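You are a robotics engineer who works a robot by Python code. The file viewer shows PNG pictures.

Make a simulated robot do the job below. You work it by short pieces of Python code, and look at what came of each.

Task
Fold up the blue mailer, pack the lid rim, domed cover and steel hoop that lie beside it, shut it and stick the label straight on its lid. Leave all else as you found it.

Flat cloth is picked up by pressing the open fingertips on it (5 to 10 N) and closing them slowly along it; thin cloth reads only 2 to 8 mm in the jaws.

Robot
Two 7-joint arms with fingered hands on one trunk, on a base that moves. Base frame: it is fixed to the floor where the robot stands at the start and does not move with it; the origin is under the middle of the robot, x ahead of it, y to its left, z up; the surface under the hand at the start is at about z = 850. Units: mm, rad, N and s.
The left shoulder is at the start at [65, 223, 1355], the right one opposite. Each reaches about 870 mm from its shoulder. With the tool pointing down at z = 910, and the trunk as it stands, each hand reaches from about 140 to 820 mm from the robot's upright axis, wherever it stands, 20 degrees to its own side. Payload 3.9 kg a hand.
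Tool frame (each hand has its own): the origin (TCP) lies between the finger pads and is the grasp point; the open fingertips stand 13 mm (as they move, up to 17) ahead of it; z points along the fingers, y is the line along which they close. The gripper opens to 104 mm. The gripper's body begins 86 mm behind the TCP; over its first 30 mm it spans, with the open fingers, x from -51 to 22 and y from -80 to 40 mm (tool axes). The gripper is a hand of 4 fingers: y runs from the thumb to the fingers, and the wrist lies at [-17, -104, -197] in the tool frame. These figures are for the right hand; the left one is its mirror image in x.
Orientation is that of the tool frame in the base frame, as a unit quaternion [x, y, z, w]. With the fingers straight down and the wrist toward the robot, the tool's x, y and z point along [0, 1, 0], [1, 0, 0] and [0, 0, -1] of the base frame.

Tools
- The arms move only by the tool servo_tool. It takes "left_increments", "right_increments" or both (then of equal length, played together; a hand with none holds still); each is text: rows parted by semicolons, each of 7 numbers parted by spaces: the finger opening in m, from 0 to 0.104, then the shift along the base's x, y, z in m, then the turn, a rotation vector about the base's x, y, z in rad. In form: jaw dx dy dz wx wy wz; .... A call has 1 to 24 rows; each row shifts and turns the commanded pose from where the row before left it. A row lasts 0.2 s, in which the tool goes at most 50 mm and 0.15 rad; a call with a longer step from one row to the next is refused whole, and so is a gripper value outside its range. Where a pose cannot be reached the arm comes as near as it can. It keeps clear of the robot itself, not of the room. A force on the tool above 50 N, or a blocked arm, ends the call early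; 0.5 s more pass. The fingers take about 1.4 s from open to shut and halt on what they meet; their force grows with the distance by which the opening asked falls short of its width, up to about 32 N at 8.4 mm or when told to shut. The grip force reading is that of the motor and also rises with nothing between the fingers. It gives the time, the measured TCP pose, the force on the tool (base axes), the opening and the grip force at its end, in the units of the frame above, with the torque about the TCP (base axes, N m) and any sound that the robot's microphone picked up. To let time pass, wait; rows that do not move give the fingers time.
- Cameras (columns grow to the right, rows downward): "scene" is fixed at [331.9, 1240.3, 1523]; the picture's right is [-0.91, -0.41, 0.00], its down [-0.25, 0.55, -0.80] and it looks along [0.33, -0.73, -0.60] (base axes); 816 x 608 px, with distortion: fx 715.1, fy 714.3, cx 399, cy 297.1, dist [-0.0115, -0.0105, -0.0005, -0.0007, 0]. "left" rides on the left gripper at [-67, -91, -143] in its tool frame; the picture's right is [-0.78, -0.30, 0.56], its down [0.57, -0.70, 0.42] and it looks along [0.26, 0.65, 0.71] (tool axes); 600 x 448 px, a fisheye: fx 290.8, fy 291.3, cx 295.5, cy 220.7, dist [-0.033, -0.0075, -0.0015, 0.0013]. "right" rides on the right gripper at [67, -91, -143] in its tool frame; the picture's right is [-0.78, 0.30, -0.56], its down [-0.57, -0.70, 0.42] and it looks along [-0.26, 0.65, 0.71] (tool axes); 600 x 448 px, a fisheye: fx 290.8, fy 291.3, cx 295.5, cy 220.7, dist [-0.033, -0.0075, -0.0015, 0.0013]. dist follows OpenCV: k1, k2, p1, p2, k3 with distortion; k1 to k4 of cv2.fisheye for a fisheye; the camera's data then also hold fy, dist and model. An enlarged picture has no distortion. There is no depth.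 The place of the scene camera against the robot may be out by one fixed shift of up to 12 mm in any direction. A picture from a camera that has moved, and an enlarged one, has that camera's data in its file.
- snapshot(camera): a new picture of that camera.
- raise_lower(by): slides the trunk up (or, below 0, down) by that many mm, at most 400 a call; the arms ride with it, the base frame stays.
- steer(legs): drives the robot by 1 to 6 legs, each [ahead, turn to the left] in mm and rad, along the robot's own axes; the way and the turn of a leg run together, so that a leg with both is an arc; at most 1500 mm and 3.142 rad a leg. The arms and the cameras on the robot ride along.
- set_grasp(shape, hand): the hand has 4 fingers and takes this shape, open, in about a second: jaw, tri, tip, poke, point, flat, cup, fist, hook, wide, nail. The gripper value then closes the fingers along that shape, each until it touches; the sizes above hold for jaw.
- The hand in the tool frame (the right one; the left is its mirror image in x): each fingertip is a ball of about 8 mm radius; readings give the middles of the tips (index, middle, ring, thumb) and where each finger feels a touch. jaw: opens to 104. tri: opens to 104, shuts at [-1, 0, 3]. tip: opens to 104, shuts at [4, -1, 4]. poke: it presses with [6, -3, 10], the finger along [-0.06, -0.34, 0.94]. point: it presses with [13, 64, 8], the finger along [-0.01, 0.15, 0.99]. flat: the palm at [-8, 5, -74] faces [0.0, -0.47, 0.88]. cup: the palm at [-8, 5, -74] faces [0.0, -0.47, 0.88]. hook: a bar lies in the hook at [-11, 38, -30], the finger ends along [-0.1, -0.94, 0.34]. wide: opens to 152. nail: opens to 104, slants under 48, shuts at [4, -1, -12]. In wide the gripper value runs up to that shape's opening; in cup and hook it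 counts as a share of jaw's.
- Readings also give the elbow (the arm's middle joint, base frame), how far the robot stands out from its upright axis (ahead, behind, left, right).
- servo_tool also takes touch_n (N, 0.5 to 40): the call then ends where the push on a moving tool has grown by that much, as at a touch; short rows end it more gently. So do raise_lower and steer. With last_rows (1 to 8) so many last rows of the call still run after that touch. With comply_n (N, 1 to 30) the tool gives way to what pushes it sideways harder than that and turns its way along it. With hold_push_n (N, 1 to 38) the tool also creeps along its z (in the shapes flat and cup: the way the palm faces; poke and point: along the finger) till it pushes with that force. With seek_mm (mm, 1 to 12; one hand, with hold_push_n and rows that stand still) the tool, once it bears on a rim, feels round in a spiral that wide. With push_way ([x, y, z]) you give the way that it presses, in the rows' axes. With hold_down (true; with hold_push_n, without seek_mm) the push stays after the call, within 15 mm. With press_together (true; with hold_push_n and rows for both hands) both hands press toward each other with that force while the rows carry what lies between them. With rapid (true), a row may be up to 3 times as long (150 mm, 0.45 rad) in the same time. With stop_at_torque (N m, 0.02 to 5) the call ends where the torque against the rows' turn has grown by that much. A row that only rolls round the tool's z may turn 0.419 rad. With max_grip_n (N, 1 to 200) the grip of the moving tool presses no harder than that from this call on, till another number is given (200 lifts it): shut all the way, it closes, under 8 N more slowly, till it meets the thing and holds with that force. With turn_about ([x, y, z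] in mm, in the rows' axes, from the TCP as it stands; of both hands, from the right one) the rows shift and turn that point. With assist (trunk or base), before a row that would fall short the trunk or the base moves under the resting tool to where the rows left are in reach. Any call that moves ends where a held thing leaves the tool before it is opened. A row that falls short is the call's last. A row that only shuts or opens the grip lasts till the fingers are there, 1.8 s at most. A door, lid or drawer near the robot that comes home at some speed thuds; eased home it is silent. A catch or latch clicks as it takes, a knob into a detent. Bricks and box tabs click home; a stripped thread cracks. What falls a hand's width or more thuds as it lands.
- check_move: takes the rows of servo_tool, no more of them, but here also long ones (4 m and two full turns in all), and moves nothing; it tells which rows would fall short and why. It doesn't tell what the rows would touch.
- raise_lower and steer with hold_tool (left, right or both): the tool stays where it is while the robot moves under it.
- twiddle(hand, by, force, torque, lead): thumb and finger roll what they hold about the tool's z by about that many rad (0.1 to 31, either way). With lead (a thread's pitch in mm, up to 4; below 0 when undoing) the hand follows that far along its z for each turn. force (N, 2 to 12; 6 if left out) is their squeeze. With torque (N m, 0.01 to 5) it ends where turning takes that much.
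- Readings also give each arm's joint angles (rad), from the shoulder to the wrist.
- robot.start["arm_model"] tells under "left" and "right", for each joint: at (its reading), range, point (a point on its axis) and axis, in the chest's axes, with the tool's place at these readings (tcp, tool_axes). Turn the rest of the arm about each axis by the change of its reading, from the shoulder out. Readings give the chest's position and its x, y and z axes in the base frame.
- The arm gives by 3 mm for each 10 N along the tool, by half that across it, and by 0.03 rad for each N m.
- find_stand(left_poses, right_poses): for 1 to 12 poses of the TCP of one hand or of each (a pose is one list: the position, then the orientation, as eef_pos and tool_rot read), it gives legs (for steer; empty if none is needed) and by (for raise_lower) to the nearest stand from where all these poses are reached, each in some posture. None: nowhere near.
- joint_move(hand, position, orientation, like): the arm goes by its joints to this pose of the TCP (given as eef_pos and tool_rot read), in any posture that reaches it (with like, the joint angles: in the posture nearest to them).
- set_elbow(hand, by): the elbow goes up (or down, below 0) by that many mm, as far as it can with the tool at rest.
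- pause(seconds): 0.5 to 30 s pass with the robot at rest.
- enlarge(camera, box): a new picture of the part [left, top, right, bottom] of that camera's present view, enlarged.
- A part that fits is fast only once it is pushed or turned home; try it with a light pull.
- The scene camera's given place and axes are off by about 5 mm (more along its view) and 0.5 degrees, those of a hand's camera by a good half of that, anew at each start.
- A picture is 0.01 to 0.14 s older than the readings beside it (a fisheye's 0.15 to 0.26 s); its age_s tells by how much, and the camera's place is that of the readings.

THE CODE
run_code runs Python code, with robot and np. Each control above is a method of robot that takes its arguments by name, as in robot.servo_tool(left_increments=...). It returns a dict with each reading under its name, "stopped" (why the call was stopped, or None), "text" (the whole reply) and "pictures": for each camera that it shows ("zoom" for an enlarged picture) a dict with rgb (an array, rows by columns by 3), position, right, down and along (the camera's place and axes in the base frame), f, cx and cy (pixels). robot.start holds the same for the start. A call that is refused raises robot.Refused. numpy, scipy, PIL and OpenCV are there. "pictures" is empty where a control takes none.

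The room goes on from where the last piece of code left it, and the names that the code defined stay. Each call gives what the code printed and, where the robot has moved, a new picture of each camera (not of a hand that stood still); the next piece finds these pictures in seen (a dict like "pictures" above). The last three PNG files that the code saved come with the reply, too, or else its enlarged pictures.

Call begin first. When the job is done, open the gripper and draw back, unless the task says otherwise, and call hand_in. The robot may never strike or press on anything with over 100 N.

Request:
begin()

```text
The code runs in /workdir/runs/start0.
t: 0.0
left_eef_pos: [424.1, 273.7, 1069.9]
left_tool_rot: [0.708, 0.707, 0.0, 0.0]
left_wrist_force: [-0.6, 1.1, 0.3]
left_wrist_torque: [-0.01, 0.01, 0.01]
left_grip_width: 103.8
left_finger_force: 0.0
left_shape: jaw
left_fingertips: [[-11.2, 59.6, 3.1], [11.2, 60.1, 4.3], [34.8, 60.2, 0.0], [-0.2, -59.7, 1.1]]
left_joint angles: [-0.267, 0.539, -0.108, 2.51, 0.283, -1.496, 0.429]
left_elbow: [19.8, 368.4, 1106.8]
right_eef_pos: [590.2, -140.0, 974.4]
right_tool_rot: [0.707, 0.708, 0.0, 0.0]
right_wrist_force: [0.1, -0.7, 0.0]
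right_wrist_torque: [0.0, -0.02, -0.03]
right_grip_width: 103.5
right_finger_force: 0.1
right_shape: jaw
right_fingertips: [[11.8, 59.1, 2.7], [-11.3, 60.6, 4.4], [-35.5, 58.7, -0.1], [0.5, -60.8, 0.9]]
right_joint angles: [0.457, 0.7, -0.827, 1.82, 0.269, -1.206, 1.012]
right_elbow: [218.5, -381.3, 1156.8]
trunk travel left (down, up): [-807.0, 133.0]
robot x, y, heading: [3.8, 3.7, -0.001]
stands out: [667.0, 235.0, 440.0, 458.0]
chest position: [0.8, 1.2, 1354.7]
chest axes: [[1.0, 0.0, -0.0001], [0.0, 1.0, 0.0], [0.0001, 0.0, 1.0]]
at 0 s; pictures: scene, right, left
```

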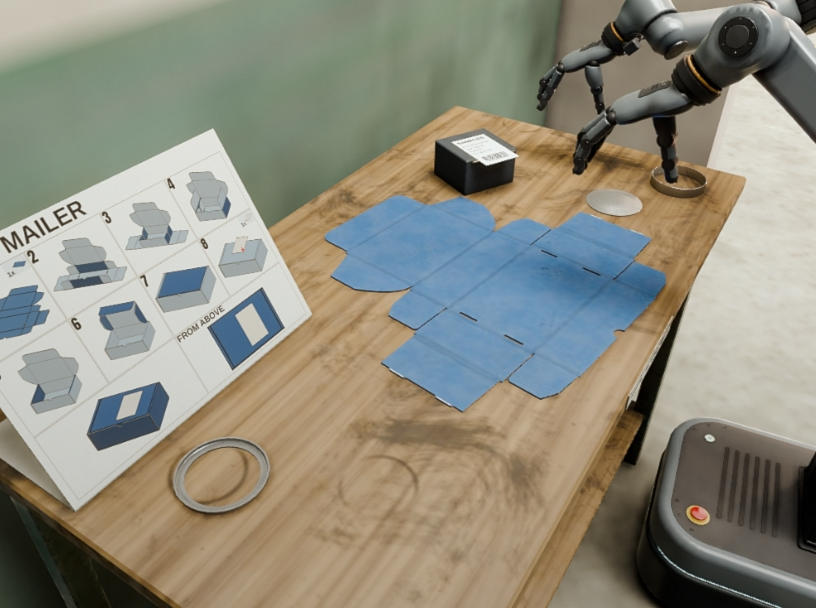

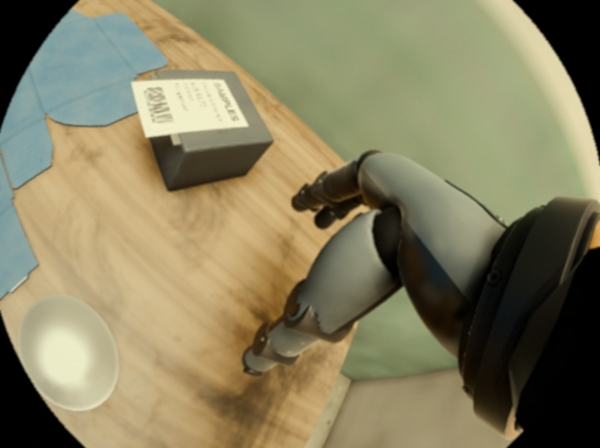

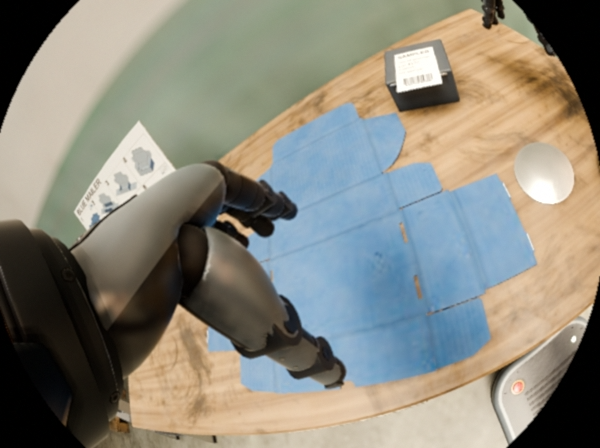

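```python
from PIL import Image
import json
print({k:(v if k not in('pictures','arm_model','text') else None) for k,v in robot.start.items()})
print(robot.start['arm_model'])
def save(p,name):
    Image.fromarray(p['rgb']).save(name)
r=robot.enlarge(camera='scene',box=[0,120,320,360]); save(r['pictures']['zoom'],'a.png'); print(r['text']); print(r['pictures']['zoom']['rgb'].shape)
r=robot.enlarge(camera='scene',box=[0,280,320,520]); save(r['pictures']['zoom'],'b.png')
r=robot.enlarge(camera='scene',box=[310,160,690,430]); save(r['pictures']['zoom'],'c.png')
```

```text
{'stopped': None, 'text': None, 't': 0.0, 'left_eef_pos': [424.1, 273.7, 1069.9], 'left_tool_rot': [0.708, 0.707, 0.0, 0.0], 'left_wrist_force': [-0.6, 1.1, 0.3], 'left_wrist_torque': [-0.01, 0.01, 0.01], 'left_grip_width': 103.8, 'left_finger_force': 0.0, 'left_shape': 'jaw', 'left_fingertips': [[-11.2, 59.6, 3.1], [11.2, 60.1, 4.3], [34.8, 60.2, 0.0], [-0.2, -59.7, 1.1]], 'left_joint angles': [-0.267, 0.539, -0.108, 2.51, 0.283, -1.496, 0.429], 'left_elbow': [19.8, 368.4, 1106.8], 'right_eef_pos': [590.2, -140.0, 974.4], 'right_tool_rot': [0.707, 0.708, 0.0, 0.0], 'right_wrist_force': [0.1, -0.7, 0.0], 'right_wrist_torque': [0.0, -0.02, -0.03], 'right_grip_width': 103.5, 'right_finger_force': 0.1, 'right_shape': 'jaw', 'right_fingertips': [[11.8, 59.1, 2.7], [-11.3, 60.6, 4.4], [-35.5, 58.7, -0.1], [0.5, -60.8, 0.9]], 'right_joint angles': [0.457, 0.7, -0.827, 1.82, 0.269, -1.206, 1.012], 'right_elbow': [218.5, -381.3, 1156.8], 'trunk travel left (down, up)': [-807.0, 133.0], 'robot x, y, heading': [3.8, 3.7, -0.001], 'stands out': [667.0, 235.0, 440.0, 458.0], 'chest position': [0.8, 1.2, 1354.7], 'chest axes': [[1.0, 0.0, -0.0001], [0.0, 1.0, 0.0], [0.0001, 0.0, 1.0]], 'pictures': None, 'arm_model': None}
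{'left': {'at': [-0.26634, 0.53861, -0.10891, 2.50909, 0.28344, -1.49592, 0.42935], 'range': [[-1.15192, 2.96706], [-0.40143, 2.56563], [-2.56563, 2.56563], [0.03491, 2.51327], [-2.86234, 2.86234], [-2.00713, 2.00713], [-3.00197, 3.00197]], 'point': [[69.8, 153.5, 0.1], [64.4, 222.8, 0.8], [42.2, 266.4, -70.9], [18.9, 367.7, -247.1], [121.1, 330.9, -216.0], [319.9, 290.7, -87.9], [353.0, 290.7, -131.9]], 'axis': [[0.0, -0.9553, -0.2955], [0.9648, 0.0778, -0.2513], [0.2556, -0.5028, 0.8258], [-0.1666, -0.8643, -0.4746], [-0.7692, 0.4151, -0.4858], [-0.3325, -0.9092, -0.2505], [-0.6018, 0.0, 0.7987]], 'slides': [False, False, False, False, False, False, False], 'tcp': [424.3, 273.8, -284.5], 'tool_axes': [[0.0, 1.0, 0.0], [1.0, 0.0, 0.0], [0.0, 0.0, -1.0]]}, 'right': {'at': [0.45745, 0.69918, -0.82816, 1.82125, 0.26826, -1.20532, 1.01281], 'range': [[-1.15192, 2.96706], [-0.40143, 2.56563], [-2.56563, 2.56563], [0.03491, 2.51327], [-2.86234, 2.86234], [-2.00713, 2.00713], [-3.00197, 3.00197]], 'point': [[69.8, -153.6, 0.1], [78.9, -222.5, 2.1], [114.2, -275.9, -56.5], [218.5, -380.8, -197.8], [302.1, -307.2, -217.2], [485.1, -156.0, -183.0], [518.2, -156.0, -227.0]], 'axis': [[0.0, -0.9553, 0.2955], [-0.8971, -0.1305, -0.4221], [0.4071, -0.6155, -0.6749], [0.5447, -0.4295, 0.7203], [0.6095, 0.7927, 0.0118], [0.6779, -0.5288, 0.5107], [0.6018, 0.0002, -0.7987]], 'slides': [False, False, False, False, False, False, False], 'tcp': [589.5, -139.2, -379.6], 'tool_axes': [[-0.0008, 1.0, -0.0004], [1.0, 0.0008, -0.0001], [-0.0001, -0.0004, -1.0]]}}
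2.51 times; it has an f, cx and cy of its own
(606, 816, 3)
at 0 s; pictures: a.png, b.png, c.png
```

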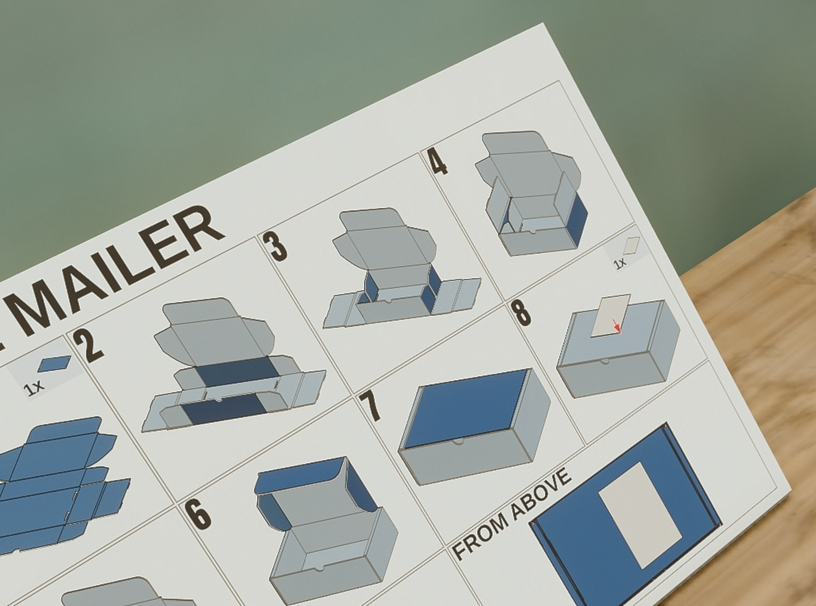

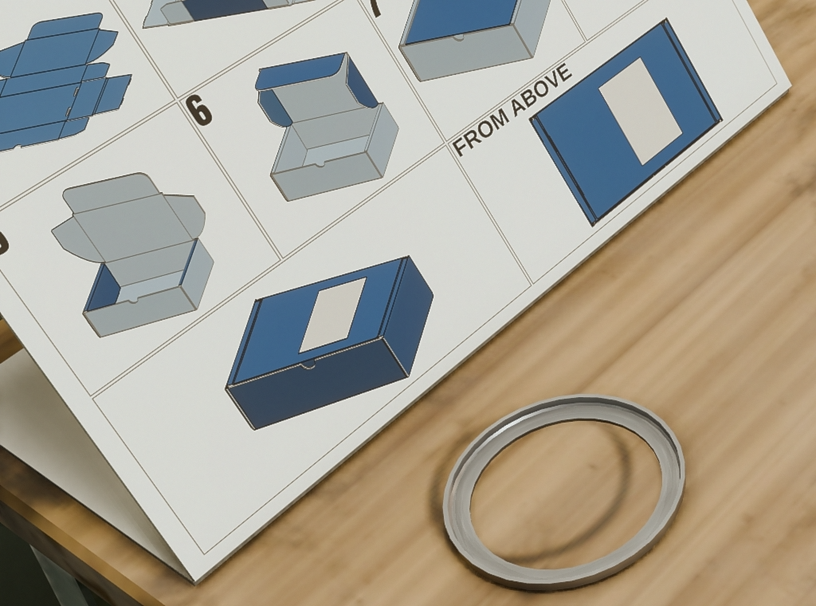

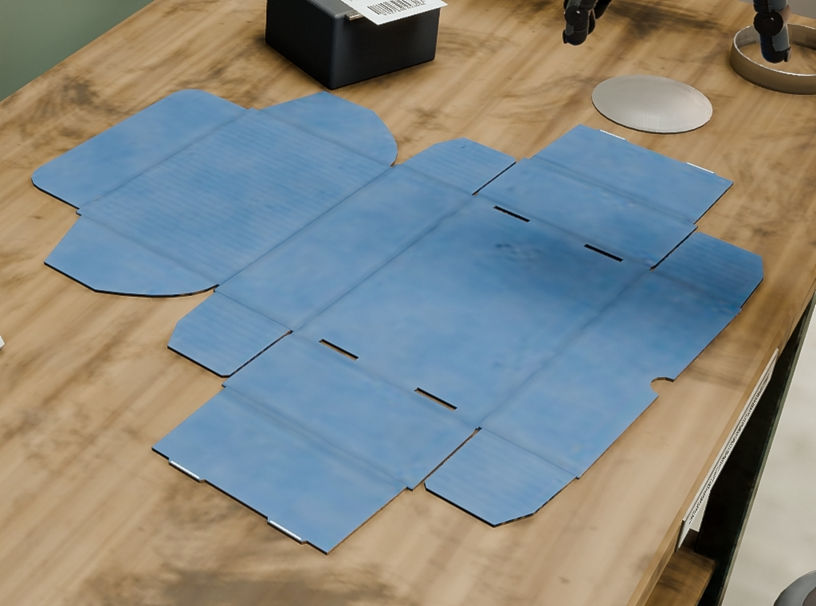

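```python
r=robot.enlarge(camera='scene',box=[40,200,190,310]); save(r['pictures']['zoom'],'a.png')
r=robot.enlarge(camera='scene',box=[150,160,290,290]); save(r['pictures']['zoom'],'b.png')
r=robot.enlarge(camera='scene',box=[10,290,170,420]); save(r['pictures']['zoom'],'c.png')
```

```text
at 0 s; pictures: a.png, b.png, c.png
```

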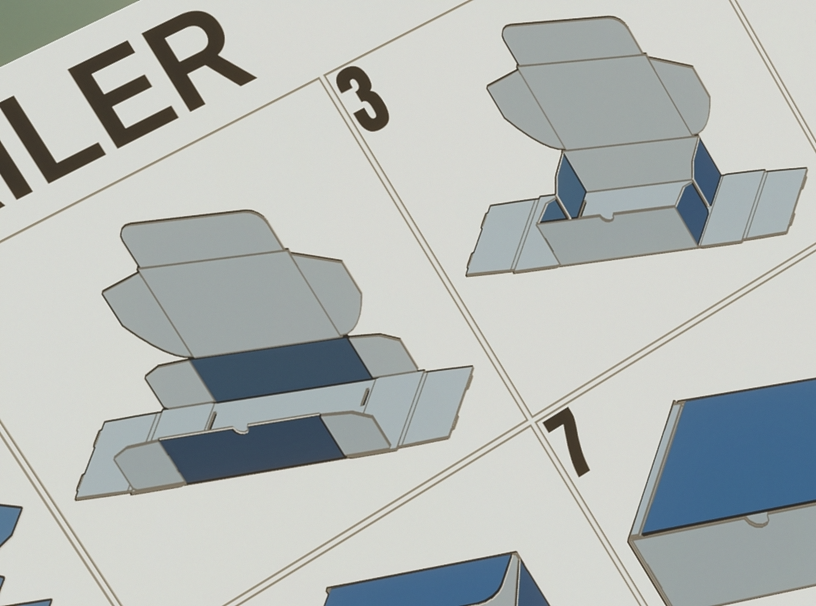

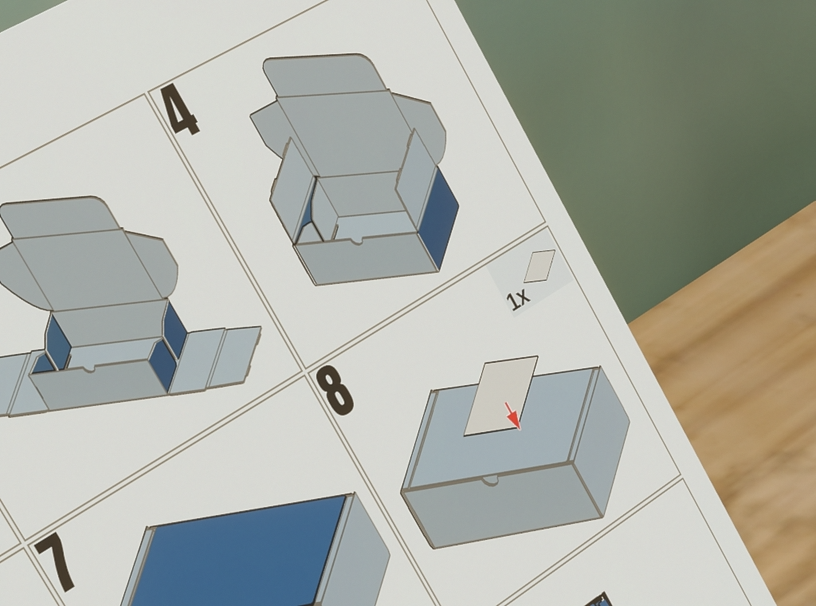

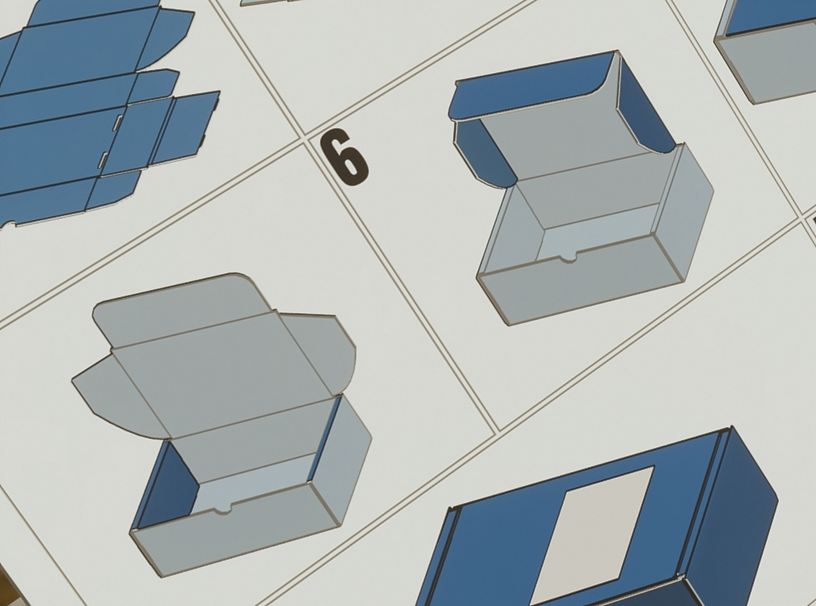

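```python
r=robot.enlarge(camera='scene',box=[420,110,540,200]); save(r['pictures']['zoom'],'a.png')
r=robot.enlarge(camera='scene',box=[575,130,725,240]); save(r['pictures']['zoom'],'b.png')
r=robot.enlarge(camera='scene',box=[150,420,290,525]); save(r['pictures']['zoom'],'c.png')
```

```text
at 0 s; pictures: a.png, b.png, c.png
```

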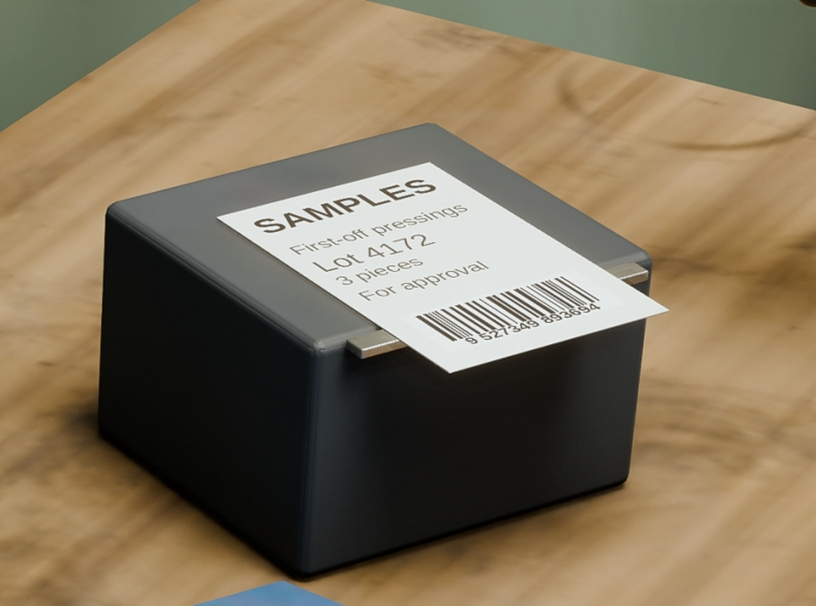

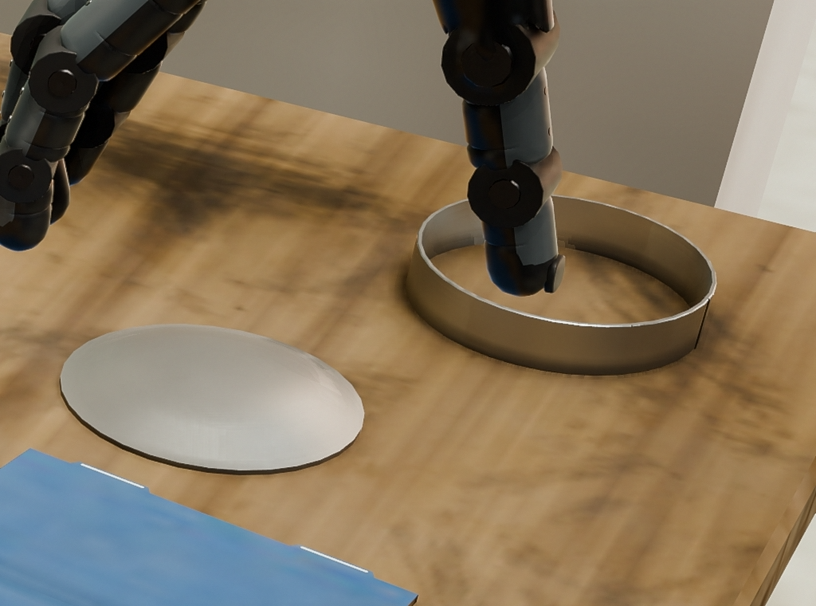

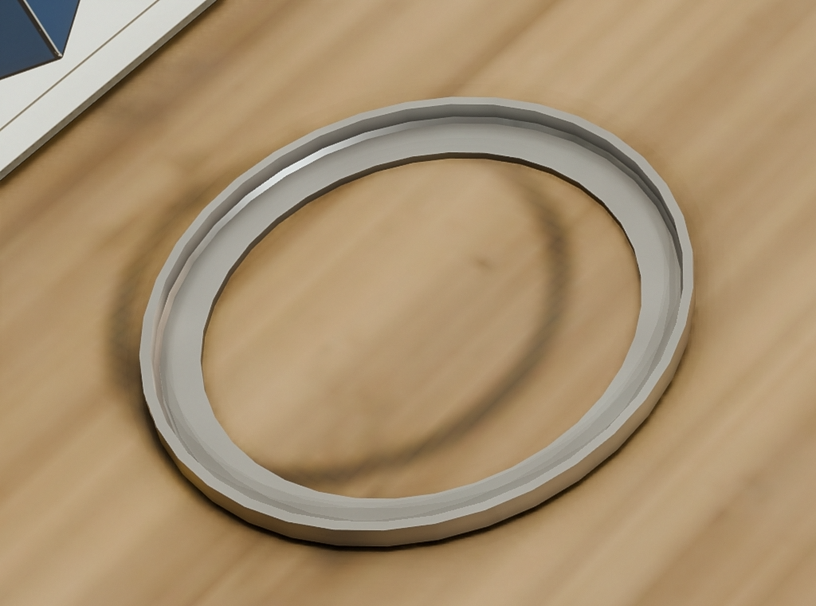

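```python
import cv2
from scipy.spatial.transform import Rotation as Rot
from PIL import ImageDraw
p=robot.start['pictures']['scene']
print({k:v for k,v in p.items() if k!='rgb'})
p=robot.start['pictures']['left']
print({k:v for k,v in p.items() if k!='rgb'})
print({k:v for k,v in r['pictures']['zoom'].items() if k!='rgb'})
```

```text
{'position': array([ 331.9, 1240.3, 1523. ]), 'right': array([-0.9126, -0.4089,  0.    ]), 'down': array([-0.2452,  0.5472, -0.8002]), 'along': array([ 0.3272, -0.7303, -0.5997]), 'f': 715.1, 'cx': 399.0, 'cy': 297.1, 'fy': 714.3, 'dist': array([-0.0115, -0.0105, -0.0005, -0.0007,  0.    ]), 'model': 'radial', 'age_s': 0.047}
{'position': array([ 332.7,  205.9, 1213.2]), 'right': array([-0.2968, -0.7757, -0.5568]), 'down': array([-0.7019,  0.5726, -0.4236]), 'along': array([ 0.6474,  0.265 , -0.7145]), 'f': 290.8, 'cx': 295.5, 'cy': 220.7, 'fy': 291.3, 'dist': array([-0.033 , -0.0075, -0.0015,  0.0013]), 'model': 'fisheye', 'age_s': 0.236}
{'position': array([ 331.9, 1240.3, 1523. ]), 'right': array([-0.9126, -0.4089,  0.    ]), 'down': array([-0.2452,  0.5472, -0.8002]), 'along': array([ 0.3272, -0.7303, -0.5997]), 'f': 4096.2, 'cx': 1435.3, 'cy': -705.7, 'age_s': 0.047}
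at 0 s; pictures: none, as the robot has not moved
```

```python
def proj(p,P):
    P=np.asarray(P,float); sh=P.shape[:-1]; Q=P.reshape(-1,3)-p['position']
    X=Q@p['right']; Y=Q@p['down']; Z=Q@p['along']
    m=p.get('model',None); fy=p.get('fy',p['f'])
    if m=='fisheye':
        rr=np.hypot(X,Y); th=np.arctan2(rr,Z); k=p['dist']
        td=th*(1+k[0]*th**2+k[1]*th**4+k[2]*th**6+k[3]*th**8)
        s=td/np.maximum(rr,1e-9); x=X*s; y=Y*s
        x=np.where(th>1.5,1e3,x)
    else:
        Zs=np.where(Z>1,Z,1e-3)
        x=X/Zs;y=Y/Zs
        if m=='radial':
            k=p['dist']; r2=x*x+y*y; c=1+k[0]*r2+k[1]*r2*r2+k[4]*r2**3
            x,y=x*c+2*k[2]*x*y+k[3]*(r2+2*x*x), y*c+k[2]*(r2+2*y*y)+2*k[3]*x*y
    return np.stack([p['f']*x+p['cx'],fy*y+p['cy']],-1).reshape(sh+(2,))
def ray(p,u,v):
    m=p.get('model',None); fy=p.get('fy',p['f'])
    K=np.array([[p['f'],0,p['cx']],[0,fy,p['cy']],[0,0,1.]])
    pt=np.array([[[u,v]]],float)
    if m=='fisheye': x,y=cv2.fisheye.undistortPoints(pt,K,np.array(p['dist'],float).reshape(4,1))[0,0]
    elif m=='radial': x,y=cv2.undistortPoints(pt,K,np.array(p['dist'],float))[0,0]
    else: x,y=(u-p['cx'])/p['f'],(v-p['cy'])/fy
    d=x*p['right']+y*p['down']+p['along']; return d/np.linalg.norm(d)
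def onz(p,u,v,z=850):
    d=ray(p,u,v); return p['position']+d*(z-p['position'][2])/d[2]
def tri(obs):
    A=np.zeros((3,3));b=np.zeros(3)
    for p,u,v in obs:
        d=ray(p,u,v);M=np.eye(3)-np.outer(d,d);A+=M;b+=M@p['position']
    X=np.linalg.solve(A,b)
    return X,[float(np.linalg.norm(np.cross(X-p['position'],ray(p,u,v)))) for p,u,v in obs]
def topdown(p,x0,x1,y0,y1,z=850,s=1.5,grid=50,name=None):
    # up = +x, left = +y
    H=int((x1-x0)*s);W=int((y1-y0)*s)
    xs=x1-(np.arange(H))/s; ys=y1-(np.arange(W))/s
    P=np.stack([np.repeat(xs[:,None],W,1),np.repeat(ys[None,:],H,0),np.full((H,W),z)],-1)
    uv=proj(p,P).astype(np.float32)
    im=cv2.remap(p['rgb'],uv[...,0],uv[...,1],cv2.INTER_CUBIC)
    I=Image.fromarray(im);D=ImageDraw.Draw(I,'RGBA')
    if grid:
        for x in np.arange(np.ceil(x0/grid)*grid,x1,grid):
            D.line([(0,(x1-x)*s),(W,(x1-x)*s)],fill=(255,255,0,70));D.text((2,(x1-x)*s),str(int(x)),fill=(255,0,0,255))
        for y in np.arange(np.ceil(y0/grid)*grid,y1,grid):
            D.line([((y1-y)*s,0),((y1-y)*s,H)],fill=(255,255,0,70));D.text(((y1-y)*s+2,2),str(int(y)),fill=(255,0,0,255))
    if name: I.save(name)
    return I
sc0=robot.start['pictures']['scene']
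topdown(sc0,200,1050,-450,850,s=0.9,grid=100,name='a.png')
z0=robot.enlarge(camera='scene',box=[310,160,690,430])['pictures']['zoom']
topdown(z0,260,860,-100,520,z=852,s=1.6,name='b.png')
topdown(robot.start['pictures']['left'],260,860,-100,520,z=852,s=1.6,name='c.png')
```

```text
at 0 s; pictures: a.png, b.png, c.png
```

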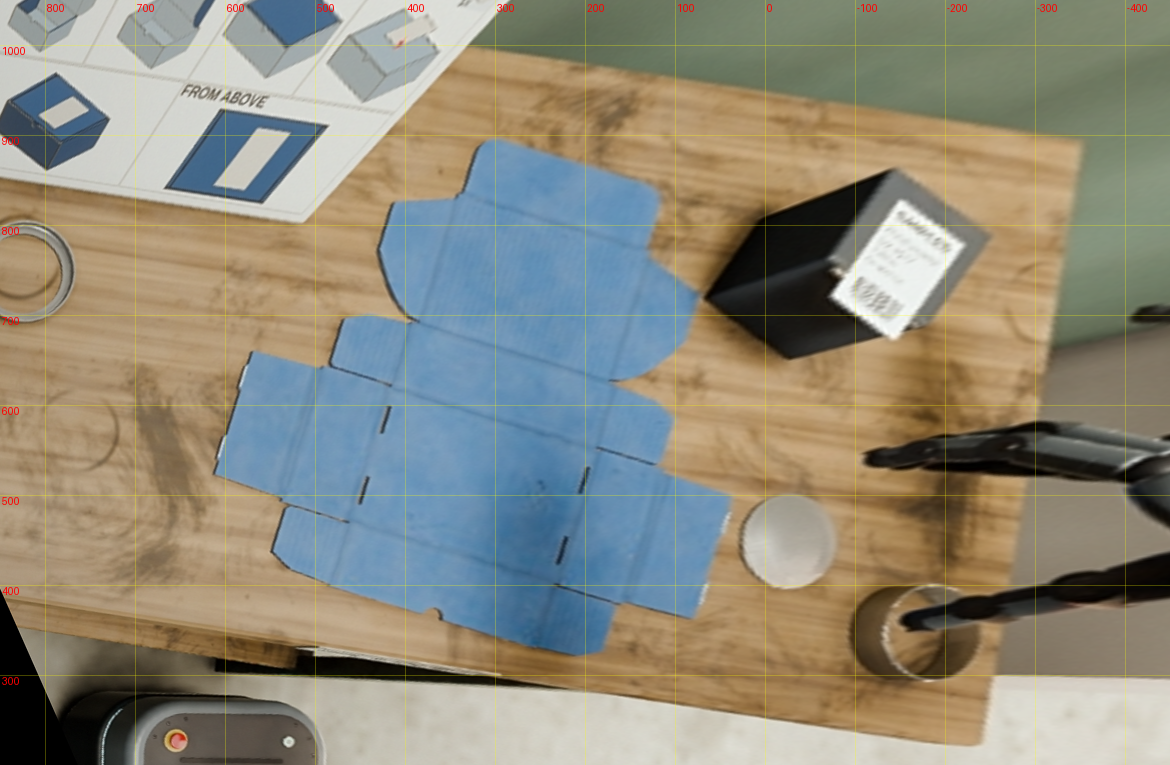

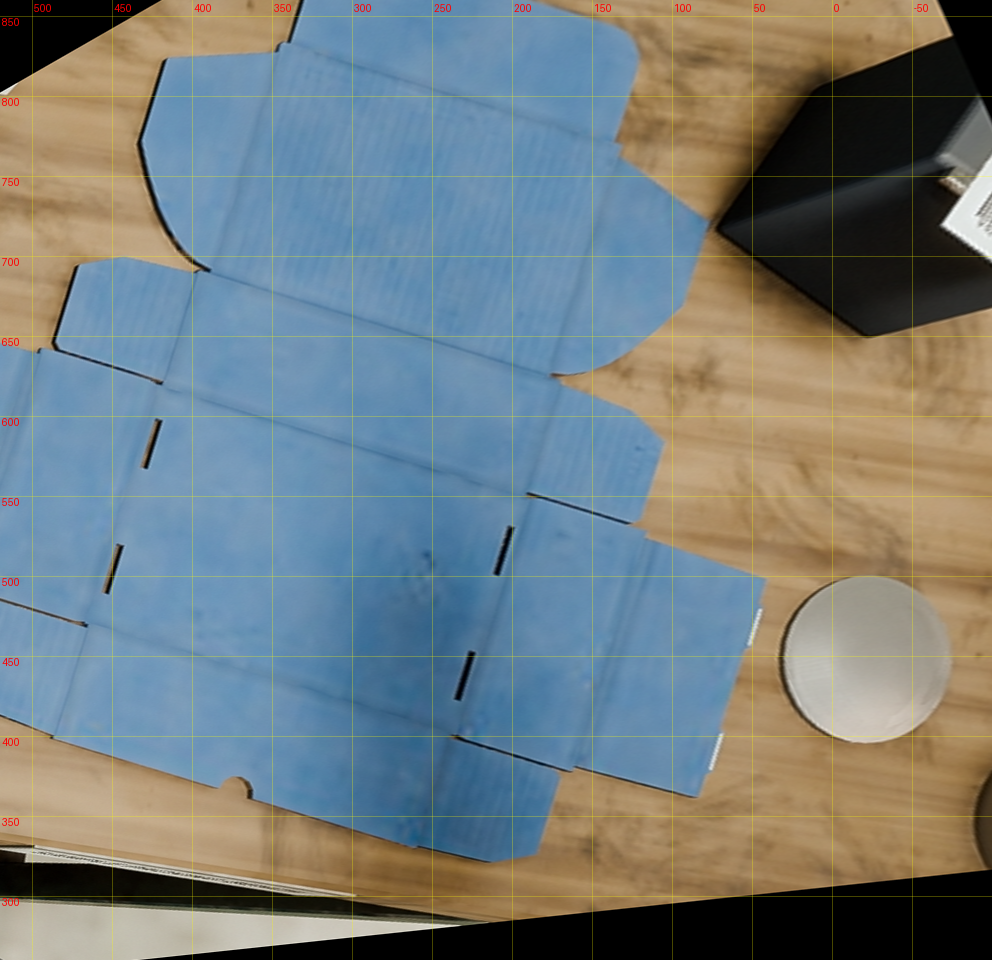

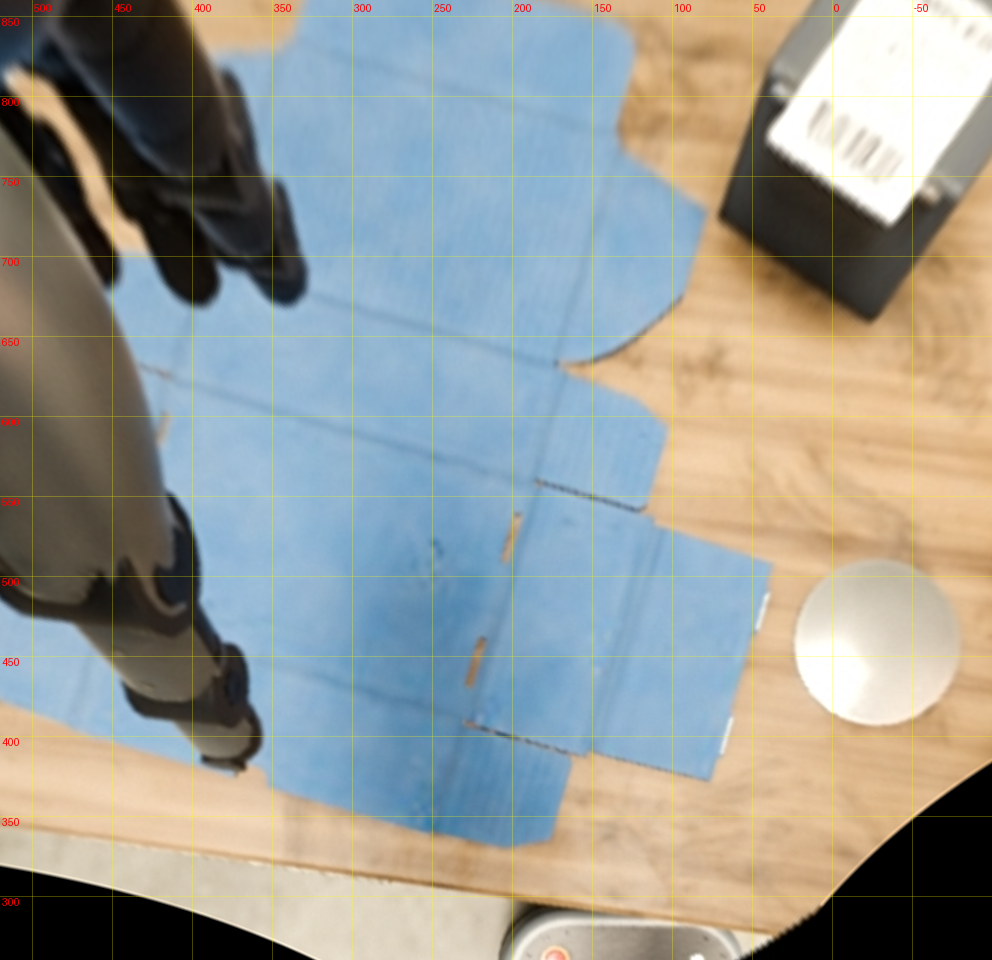

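```python
L0=robot.start['pictures']['left']
print(tri([(sc0,698,515),(L0,518,387)]))
print(tri([(sc0,709,438),(L0,575,339)]))
for uv in [(650,520),(660,470),(690,420),(640,575),(816,445)]:
    print(uv,onz(sc0,*uv,z=250))
for uv in [(632,462)]: print(onz(sc0,*uv,z=0))
r=robot.enlarge(camera='scene',box=[480,280,816,608]); save(r['pictures']['zoom'],'a.png')
```

```text
(array([131.16557949, 115.15351426, 227.97789047]), [0.8878923063676877, 0.8878923063676644])
(array([ 127.36460079, -133.41327984,  220.97536754]), [0.6458464251920205, 0.6458464251920132])
(650, 520) [225.09290224 188.08731376 250.        ]
(660, 470) [224.9607755   42.60447734 250.        ]
(690, 420) [ 180.22165259 -144.6011302   250.        ]
(640, 575) [223.28830768 326.81388502 250.        ]
(816, 445) [-100.11177822 -181.48953415  250.        ]
[ 277.81989551 -189.99120131    0.        ]
at 0 s; pictures: a.png
```

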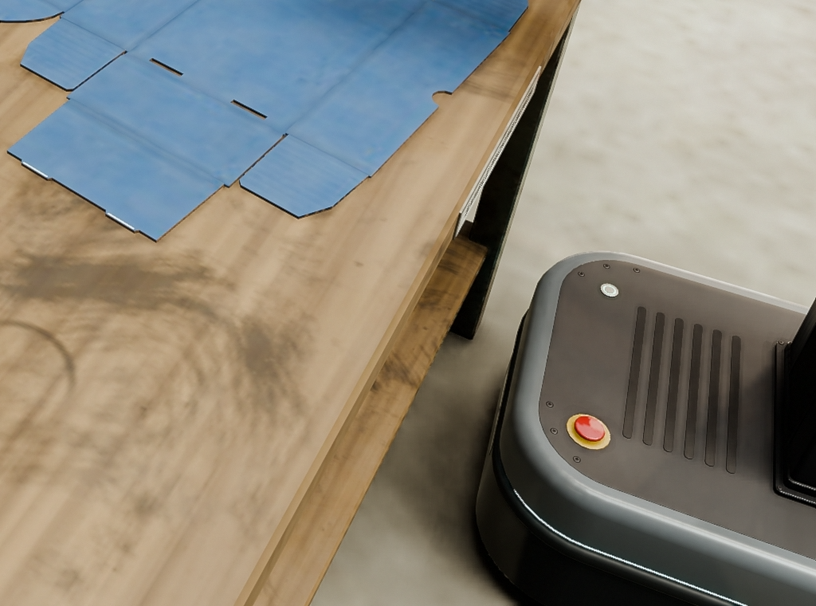

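```python
np.set_printoptions(precision=1,suppress=True)
ST=dict(robot.start)
JAW={'left':0.104,'right':0.104}
def upd(r):
    for k,v in r.items():
        if k not in('pictures',): ST[k]=v
    return r
def pose(h):
    return np.array(ST[h+'_eef_pos'],float), Rot.from_quat(ST[h+'_tool_rot']).as_matrix()
def Rz(a): return Rot.from_euler('z',a,degrees=True).as_matrix()
def Ry(a): return Rot.from_euler('y',a,degrees=True).as_matrix()
def Rx(a): return Rot.from_euler('x',a,degrees=True).as_matrix()
RD=np.array([[0,1,0],[1,0,0],[0,0,-1.]])
def fmt(rows): return '; '.join(' '.join('%.5f'%x for x in r) for r in rows)
def mkrows(p0,R0,wps,jaw,step=30,rstep=0.12,n=None):
    rows=[]
    for w in wps:
        p1,R1=w[0],w[1]; j=w[2] if len(w)>2 and w[2] is not None else jaw; jaw=j
        if R1 is None:R1=R0
        if p1 is None:p1=p0
        d=np.array(p1,float)-p0; rv=Rot.from_matrix(R1@R0.T).as_rotvec()
        k=n or max(1,int(np.ceil(np.linalg.norm(d)/step-1e-6)),int(np.ceil(np.linalg.norm(rv)/rstep-1e-6)))
        rows+= [[j,*(d/k/1000),*(rv/k)]]*k
        p0=np.array(p1,float);R0=R1
    return rows
def brief(r,hs=('left','right')):
    s='t=%.1f'%r['t']
    if r.get('stopped'): s+=' STOP:'+str(r['stopped'])
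    for h in hs:
        if h+'_eef_pos' in r: s+=' | %s p%s F%s w%.1f g%.1f'%(h[0],r[h+'_eef_pos'],r[h+'_wrist_force'],r[h+'_grip_width'],r[h+'_finger_force'])
    known=('t','stopped','text','pictures','trunk travel left (down, up)','robot x, y, heading','stands out','chest position','chest axes')
    for k,v in r.items():
        if k in known: continue
        if any(k==h+'_'+x for h in('left','right') for x in('eef_pos','tool_rot','wrist_force','wrist_torque','grip_width','finger_force','shape','fingertips','joint angles','elbow')): continue
        s+=' | %s=%s'%(k,v)
    ex=[l for l in r['text'].split('\n') if l and not any(l.startswith(k+':') for k in r)]
    if ex: s+=' || '+' / '.join(ex)
    print(s)
def run(rows,quiet=False,**kw):
    # rows: dict hand->rows
    n=max(len(v) for v in rows.values()); r=None
    for h in rows:
        rows[h]=list(rows[h])+[[rows[h][-1][0],0,0,0,0,0,0]]*(n-len(rows[h]))
    for i in range(0,n,24):
        a={h+'_increments':fmt(rows[h][i:i+24]) for h in rows}
        r=upd(robot.servo_tool(**a,**kw))
        for h in rows: JAW[h]=rows[h][i:i+24][-1][0]
        if not quiet or r['stopped']: brief(r,tuple(rows))
        if r['stopped']: break
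    return r
def go(h,p=None,R=None,jaw=None,step=30,rstep=0.12,**kw):
    p0,R0=pose(h)
    return run({h:mkrows(p0,R0,[(p,R,jaw)],JAW[h],step,rstep)},**kw)
def path(h,wps,step=30,rstep=0.12,**kw):
    p0,R0=pose(h)
    return run({h:mkrows(p0,R0,wps,JAW[h],step,rstep)},**kw)
def go2(l,r_,step=30,rstep=0.12,**kw):
    n=max(len(mkrows(*pose('left'),[l],JAW['left'],step,rstep)),len(mkrows(*pose('right'),[r_],JAW['right'],step,rstep)))
    return run({'left':mkrows(*pose('left'),[l],JAW['left'],n=n),'right':mkrows(*pose('right'),[r_],JAW['right'],n=n)},**kw)
r=go2(([424,250,1100],RD),([424,-230,1100],RD))
print(r['text'])
```

```text
t=3.0 | l p[423.3, 249.4, 1100.0] F[0.2, -0.2, 0.0] w103.8 g0.1 | r p[422.8, -230.0, 1099.7] F[-0.3, -0.2, 0.2] w103.9 g0.0 | left joints allow a turn about the tool's z of=[4.189, -0.873] | right joints allow a turn about the tool's z of=[0.698, -4.363]
t: 3.0
left_eef_pos: [423.3, 249.4, 1100.0]
left_tool_rot: [0.708, 0.707, 0.0, 0.0]
left_wrist_force: [0.2, -0.2, 0.0]
left_wrist_torque: [0.01, 0.01, 0.01]
left_grip_width: 103.8
left_finger_force: 0.1
left_shape: jaw
left_fingertips: [[-11.2, 59.6, 3.1], [11.2, 60.1, 4.3], [34.8, 60.2, 0.0], [-0.2, -59.7, 1.1]]
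left_joint angles: [-0.115, 0.014, -0.106, 2.512, -0.042, -1.758, 0.052]
left_elbow: [64.4, 225.9, 1067.1]
right_eef_pos: [422.8, -230.0, 1099.7]
right_tool_rot: [0.706, 0.708, -0.001, 0.0]
right_wrist_force: [-0.3, -0.2, 0.2]
right_wrist_torque: [-0.03, 0.0, 0.01]
right_grip_width: 103.9
right_finger_force: 0.0
right_shape: jaw
right_fingertips: [[11.8, 59.1, 2.7], [-11.3, 60.6, 4.4], [-35.3, 59.7, 0.3], [0.5, -60.8, 0.9]]
right_joint angles: [-0.122, -0.007, -0.185, 2.51, -0.11, -1.754, 0.079]
right_elbow: [61.9, -217.2, 1067.6]
left joints allow a turn about the tool's z of: [4.189, -0.873]
right joints allow a turn about the tool's z of: [0.698, -4.363]
trunk travel left (down, up): [-807.0, 133.0]
robot x, y, heading: [3.8, 3.7, -0.001]
stands out: [501.0, 235.0, 302.0, 283.0]
chest position: [0.6, 1.0, 1355.0]
chest axes: [[1.0, 0.0, 0.0], [0.0, 1.0, 0.0002], [0.0, -0.0002, 1.0]]
at 3 s; pictures: scene, right, left
```

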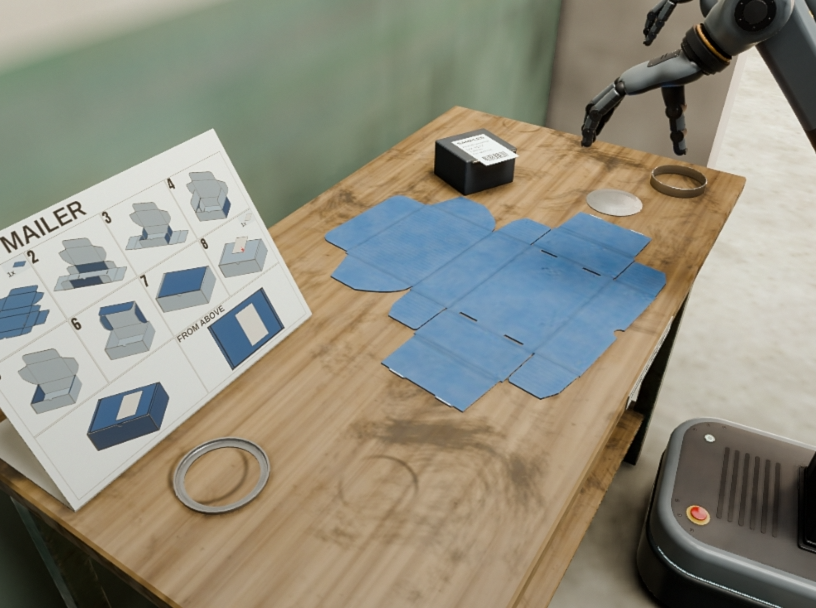

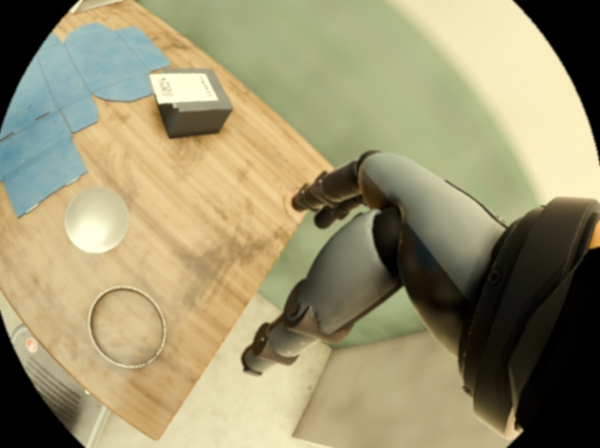

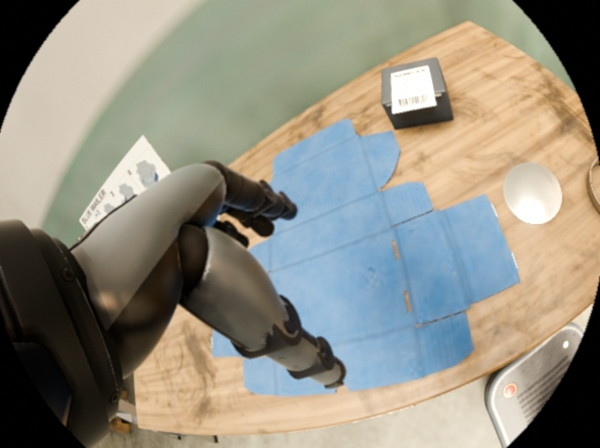

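```python
CAL=[dict(robot.start['pictures']),dict(seen)]
r=upd(robot.steer(legs=[[-130,0],[0,1.2]])); brief(r); print(r['robot x, y, heading'])
```

```text
t=7.4 | l p[-205.5, 486.5, 1101.6] F[0.6, 0.9, -0.2] w103.8 g0.2 | r p[239.1, 309.2, 1100.4] F[-0.4, 1.1, -0.3] w103.9 g0.1
[-125.9, 1.9, 1.193]
at 7 s; pictures: scene, right, left
```

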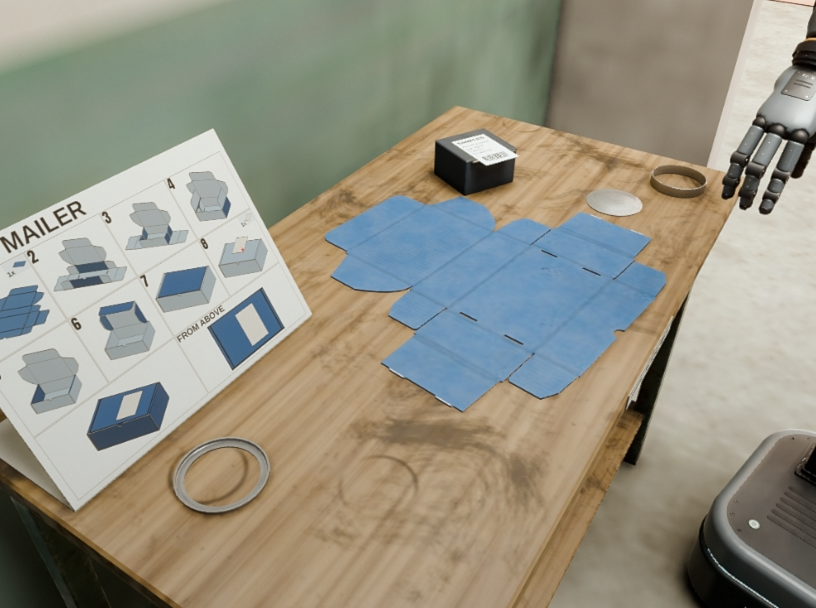

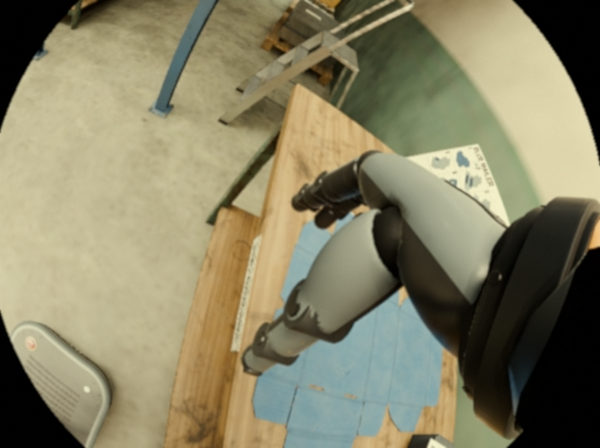

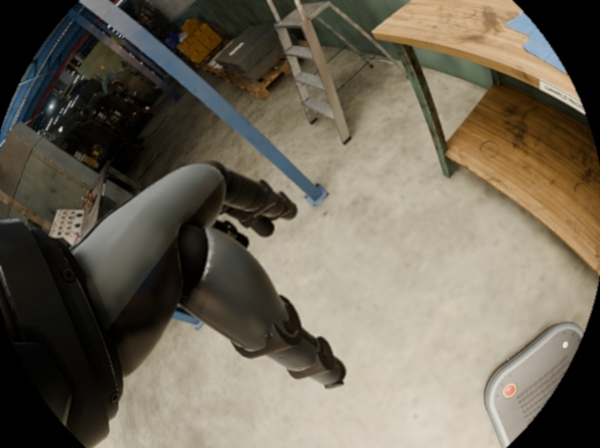

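```python
def wrap(a): return (a+np.pi)%(2*np.pi)-np.pi
def drive_to(x,y,back=False):
    x0,y0,h0=ST['robot x, y, heading']
    a=np.arctan2(y-y0,x-x0); d=np.hypot(x-x0,y-y0)
    if back: a+=np.pi; d=-d
    r=upd(robot.steer(legs=[[0,float(wrap(a-h0))],[float(d),0]])); print(r['stopped'],r['robot x, y, heading'])
def turn_to(h):
    r=upd(robot.steer(legs=[[0,float(wrap(np.radians(h)-ST['robot x, y, heading'][2]))]])); print(r['stopped'],r['robot x, y, heading'])
drive_to(-100,512)
turn_to(-17)
r=upd(robot.steer(legs=[[125,0]])); brief(r); print(r['robot x, y, heading'])
```

```text
None [-100.9, 504.0, 1.531]
None [-106.1, 503.9, -0.291]
t=17.8 | l p[492.2, 583.4, 1101.2] F[-0.9, -1.0, 0.4] w103.8 g0.0 | r p[349.6, 125.9, 1102.3] F[0.1, 0.1, 1.5] w103.9 g0.1
[16.0, 465.5, -0.294]
at 18 s; pictures: scene, right, left
```

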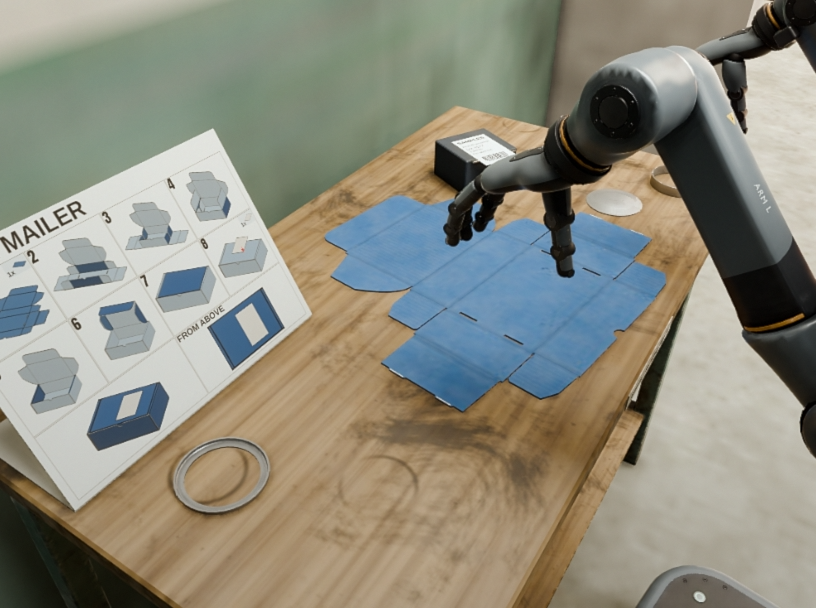

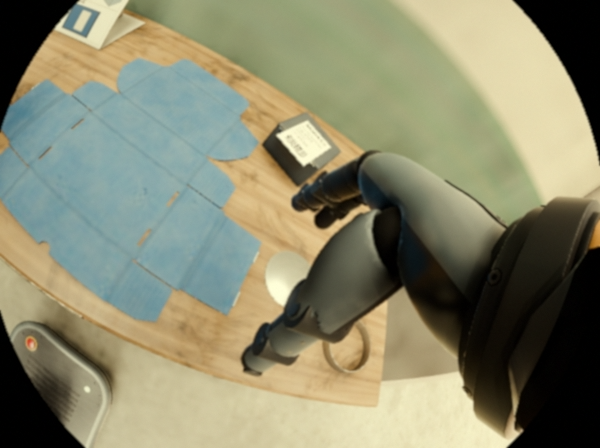

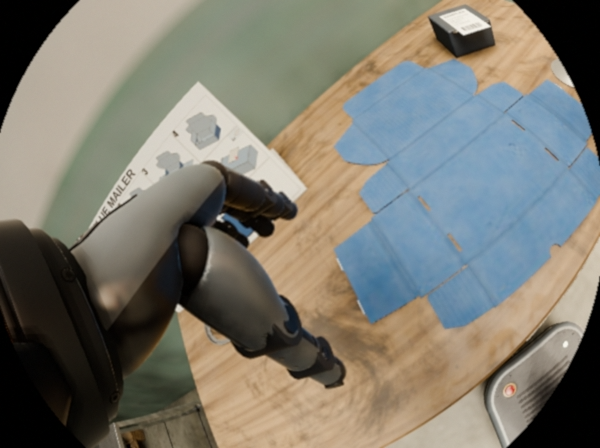

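```python
WO=np.array([522,322,850.]); WR=Rz(-17)
def toW(p): return (np.asarray(p,float)-WO)@WR
def toB(p): return np.asarray(p,float)@WR.T+WO
def pose(h):
    return toW(ST[h+'_eef_pos']), WR.T@Rot.from_quat(ST[h+'_tool_rot']).as_matrix()
def fmt(rows):
    out=[]
    for r in rows:
        r=np.array(r,float); out.append(' '.join('%.6f'%x for x in [r[0],*(WR@r[1:4]),*(WR@r[4:7])]))
    return '; '.join(out)
def W(p,cam=None):
    q=dict(p); q['position']=toW(p['position'])
    for k in('right','down','along'): q[k]=np.array(p[k])@WR
    return q
def brief(r,hs=('left','right')):
    s='t=%.1f'%r['t']
    if r.get('stopped'): s+=' STOP:'+str(r['stopped'])
    for h in hs:
        if h+'_eef_pos' in r: s+=' | %s p%s F%s w%.1f g%.1f'%(h[0],toW(r[h+'_eef_pos']),np.array(r[h+'_wrist_force'])@WR,r[h+'_grip_width'],r[h+'_finger_force'])
    known=('t','stopped','text','pictures','trunk travel left (down, up)','robot x, y, heading','stands out','chest position','chest axes')
    for k,v in r.items():
        if k in known or 'joints allow' in k: continue
        if any(k==h+'_'+x for h in('left','right') for x in('eef_pos','tool_rot','wrist_force','wrist_torque','grip_width','finger_force','shape','fingertips','joint angles','elbow')): continue
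        s+=' | %s=%s'%(k,v)
    ex=[l for l in r['text'].split('\n') if l and not any(l.startswith(k+':') for k in r)]
    if ex: s+=' || '+' / '.join(ex)
    print(s)
def snap(c): return W(robot.snapshot(camera=c)['pictures'][c])
def zoom(c,box,name=None):
    p=W(robot.enlarge(camera=c,box=[int(b) for b in box])['pictures']['zoom'])
    if name: save(p,name)
    return p
CAL.append(dict(seen))
zl=zoom('left',[320,40,600,340]); zr=zoom('right',[0,40,280,340]); zs=zoom('scene',[310,160,690,430])
topdown(zl,-180,400,-310,310,z=3,s=1.6,name='a.png')
topdown(zr,-180,400,-310,310,z=3,s=1.6,name='b.png')
topdown(W(z0),-180,400,-310,310,z=3,s=1.6,name='c.png')
```

```text
at 18 s; pictures: a.png, b.png, c.png
```

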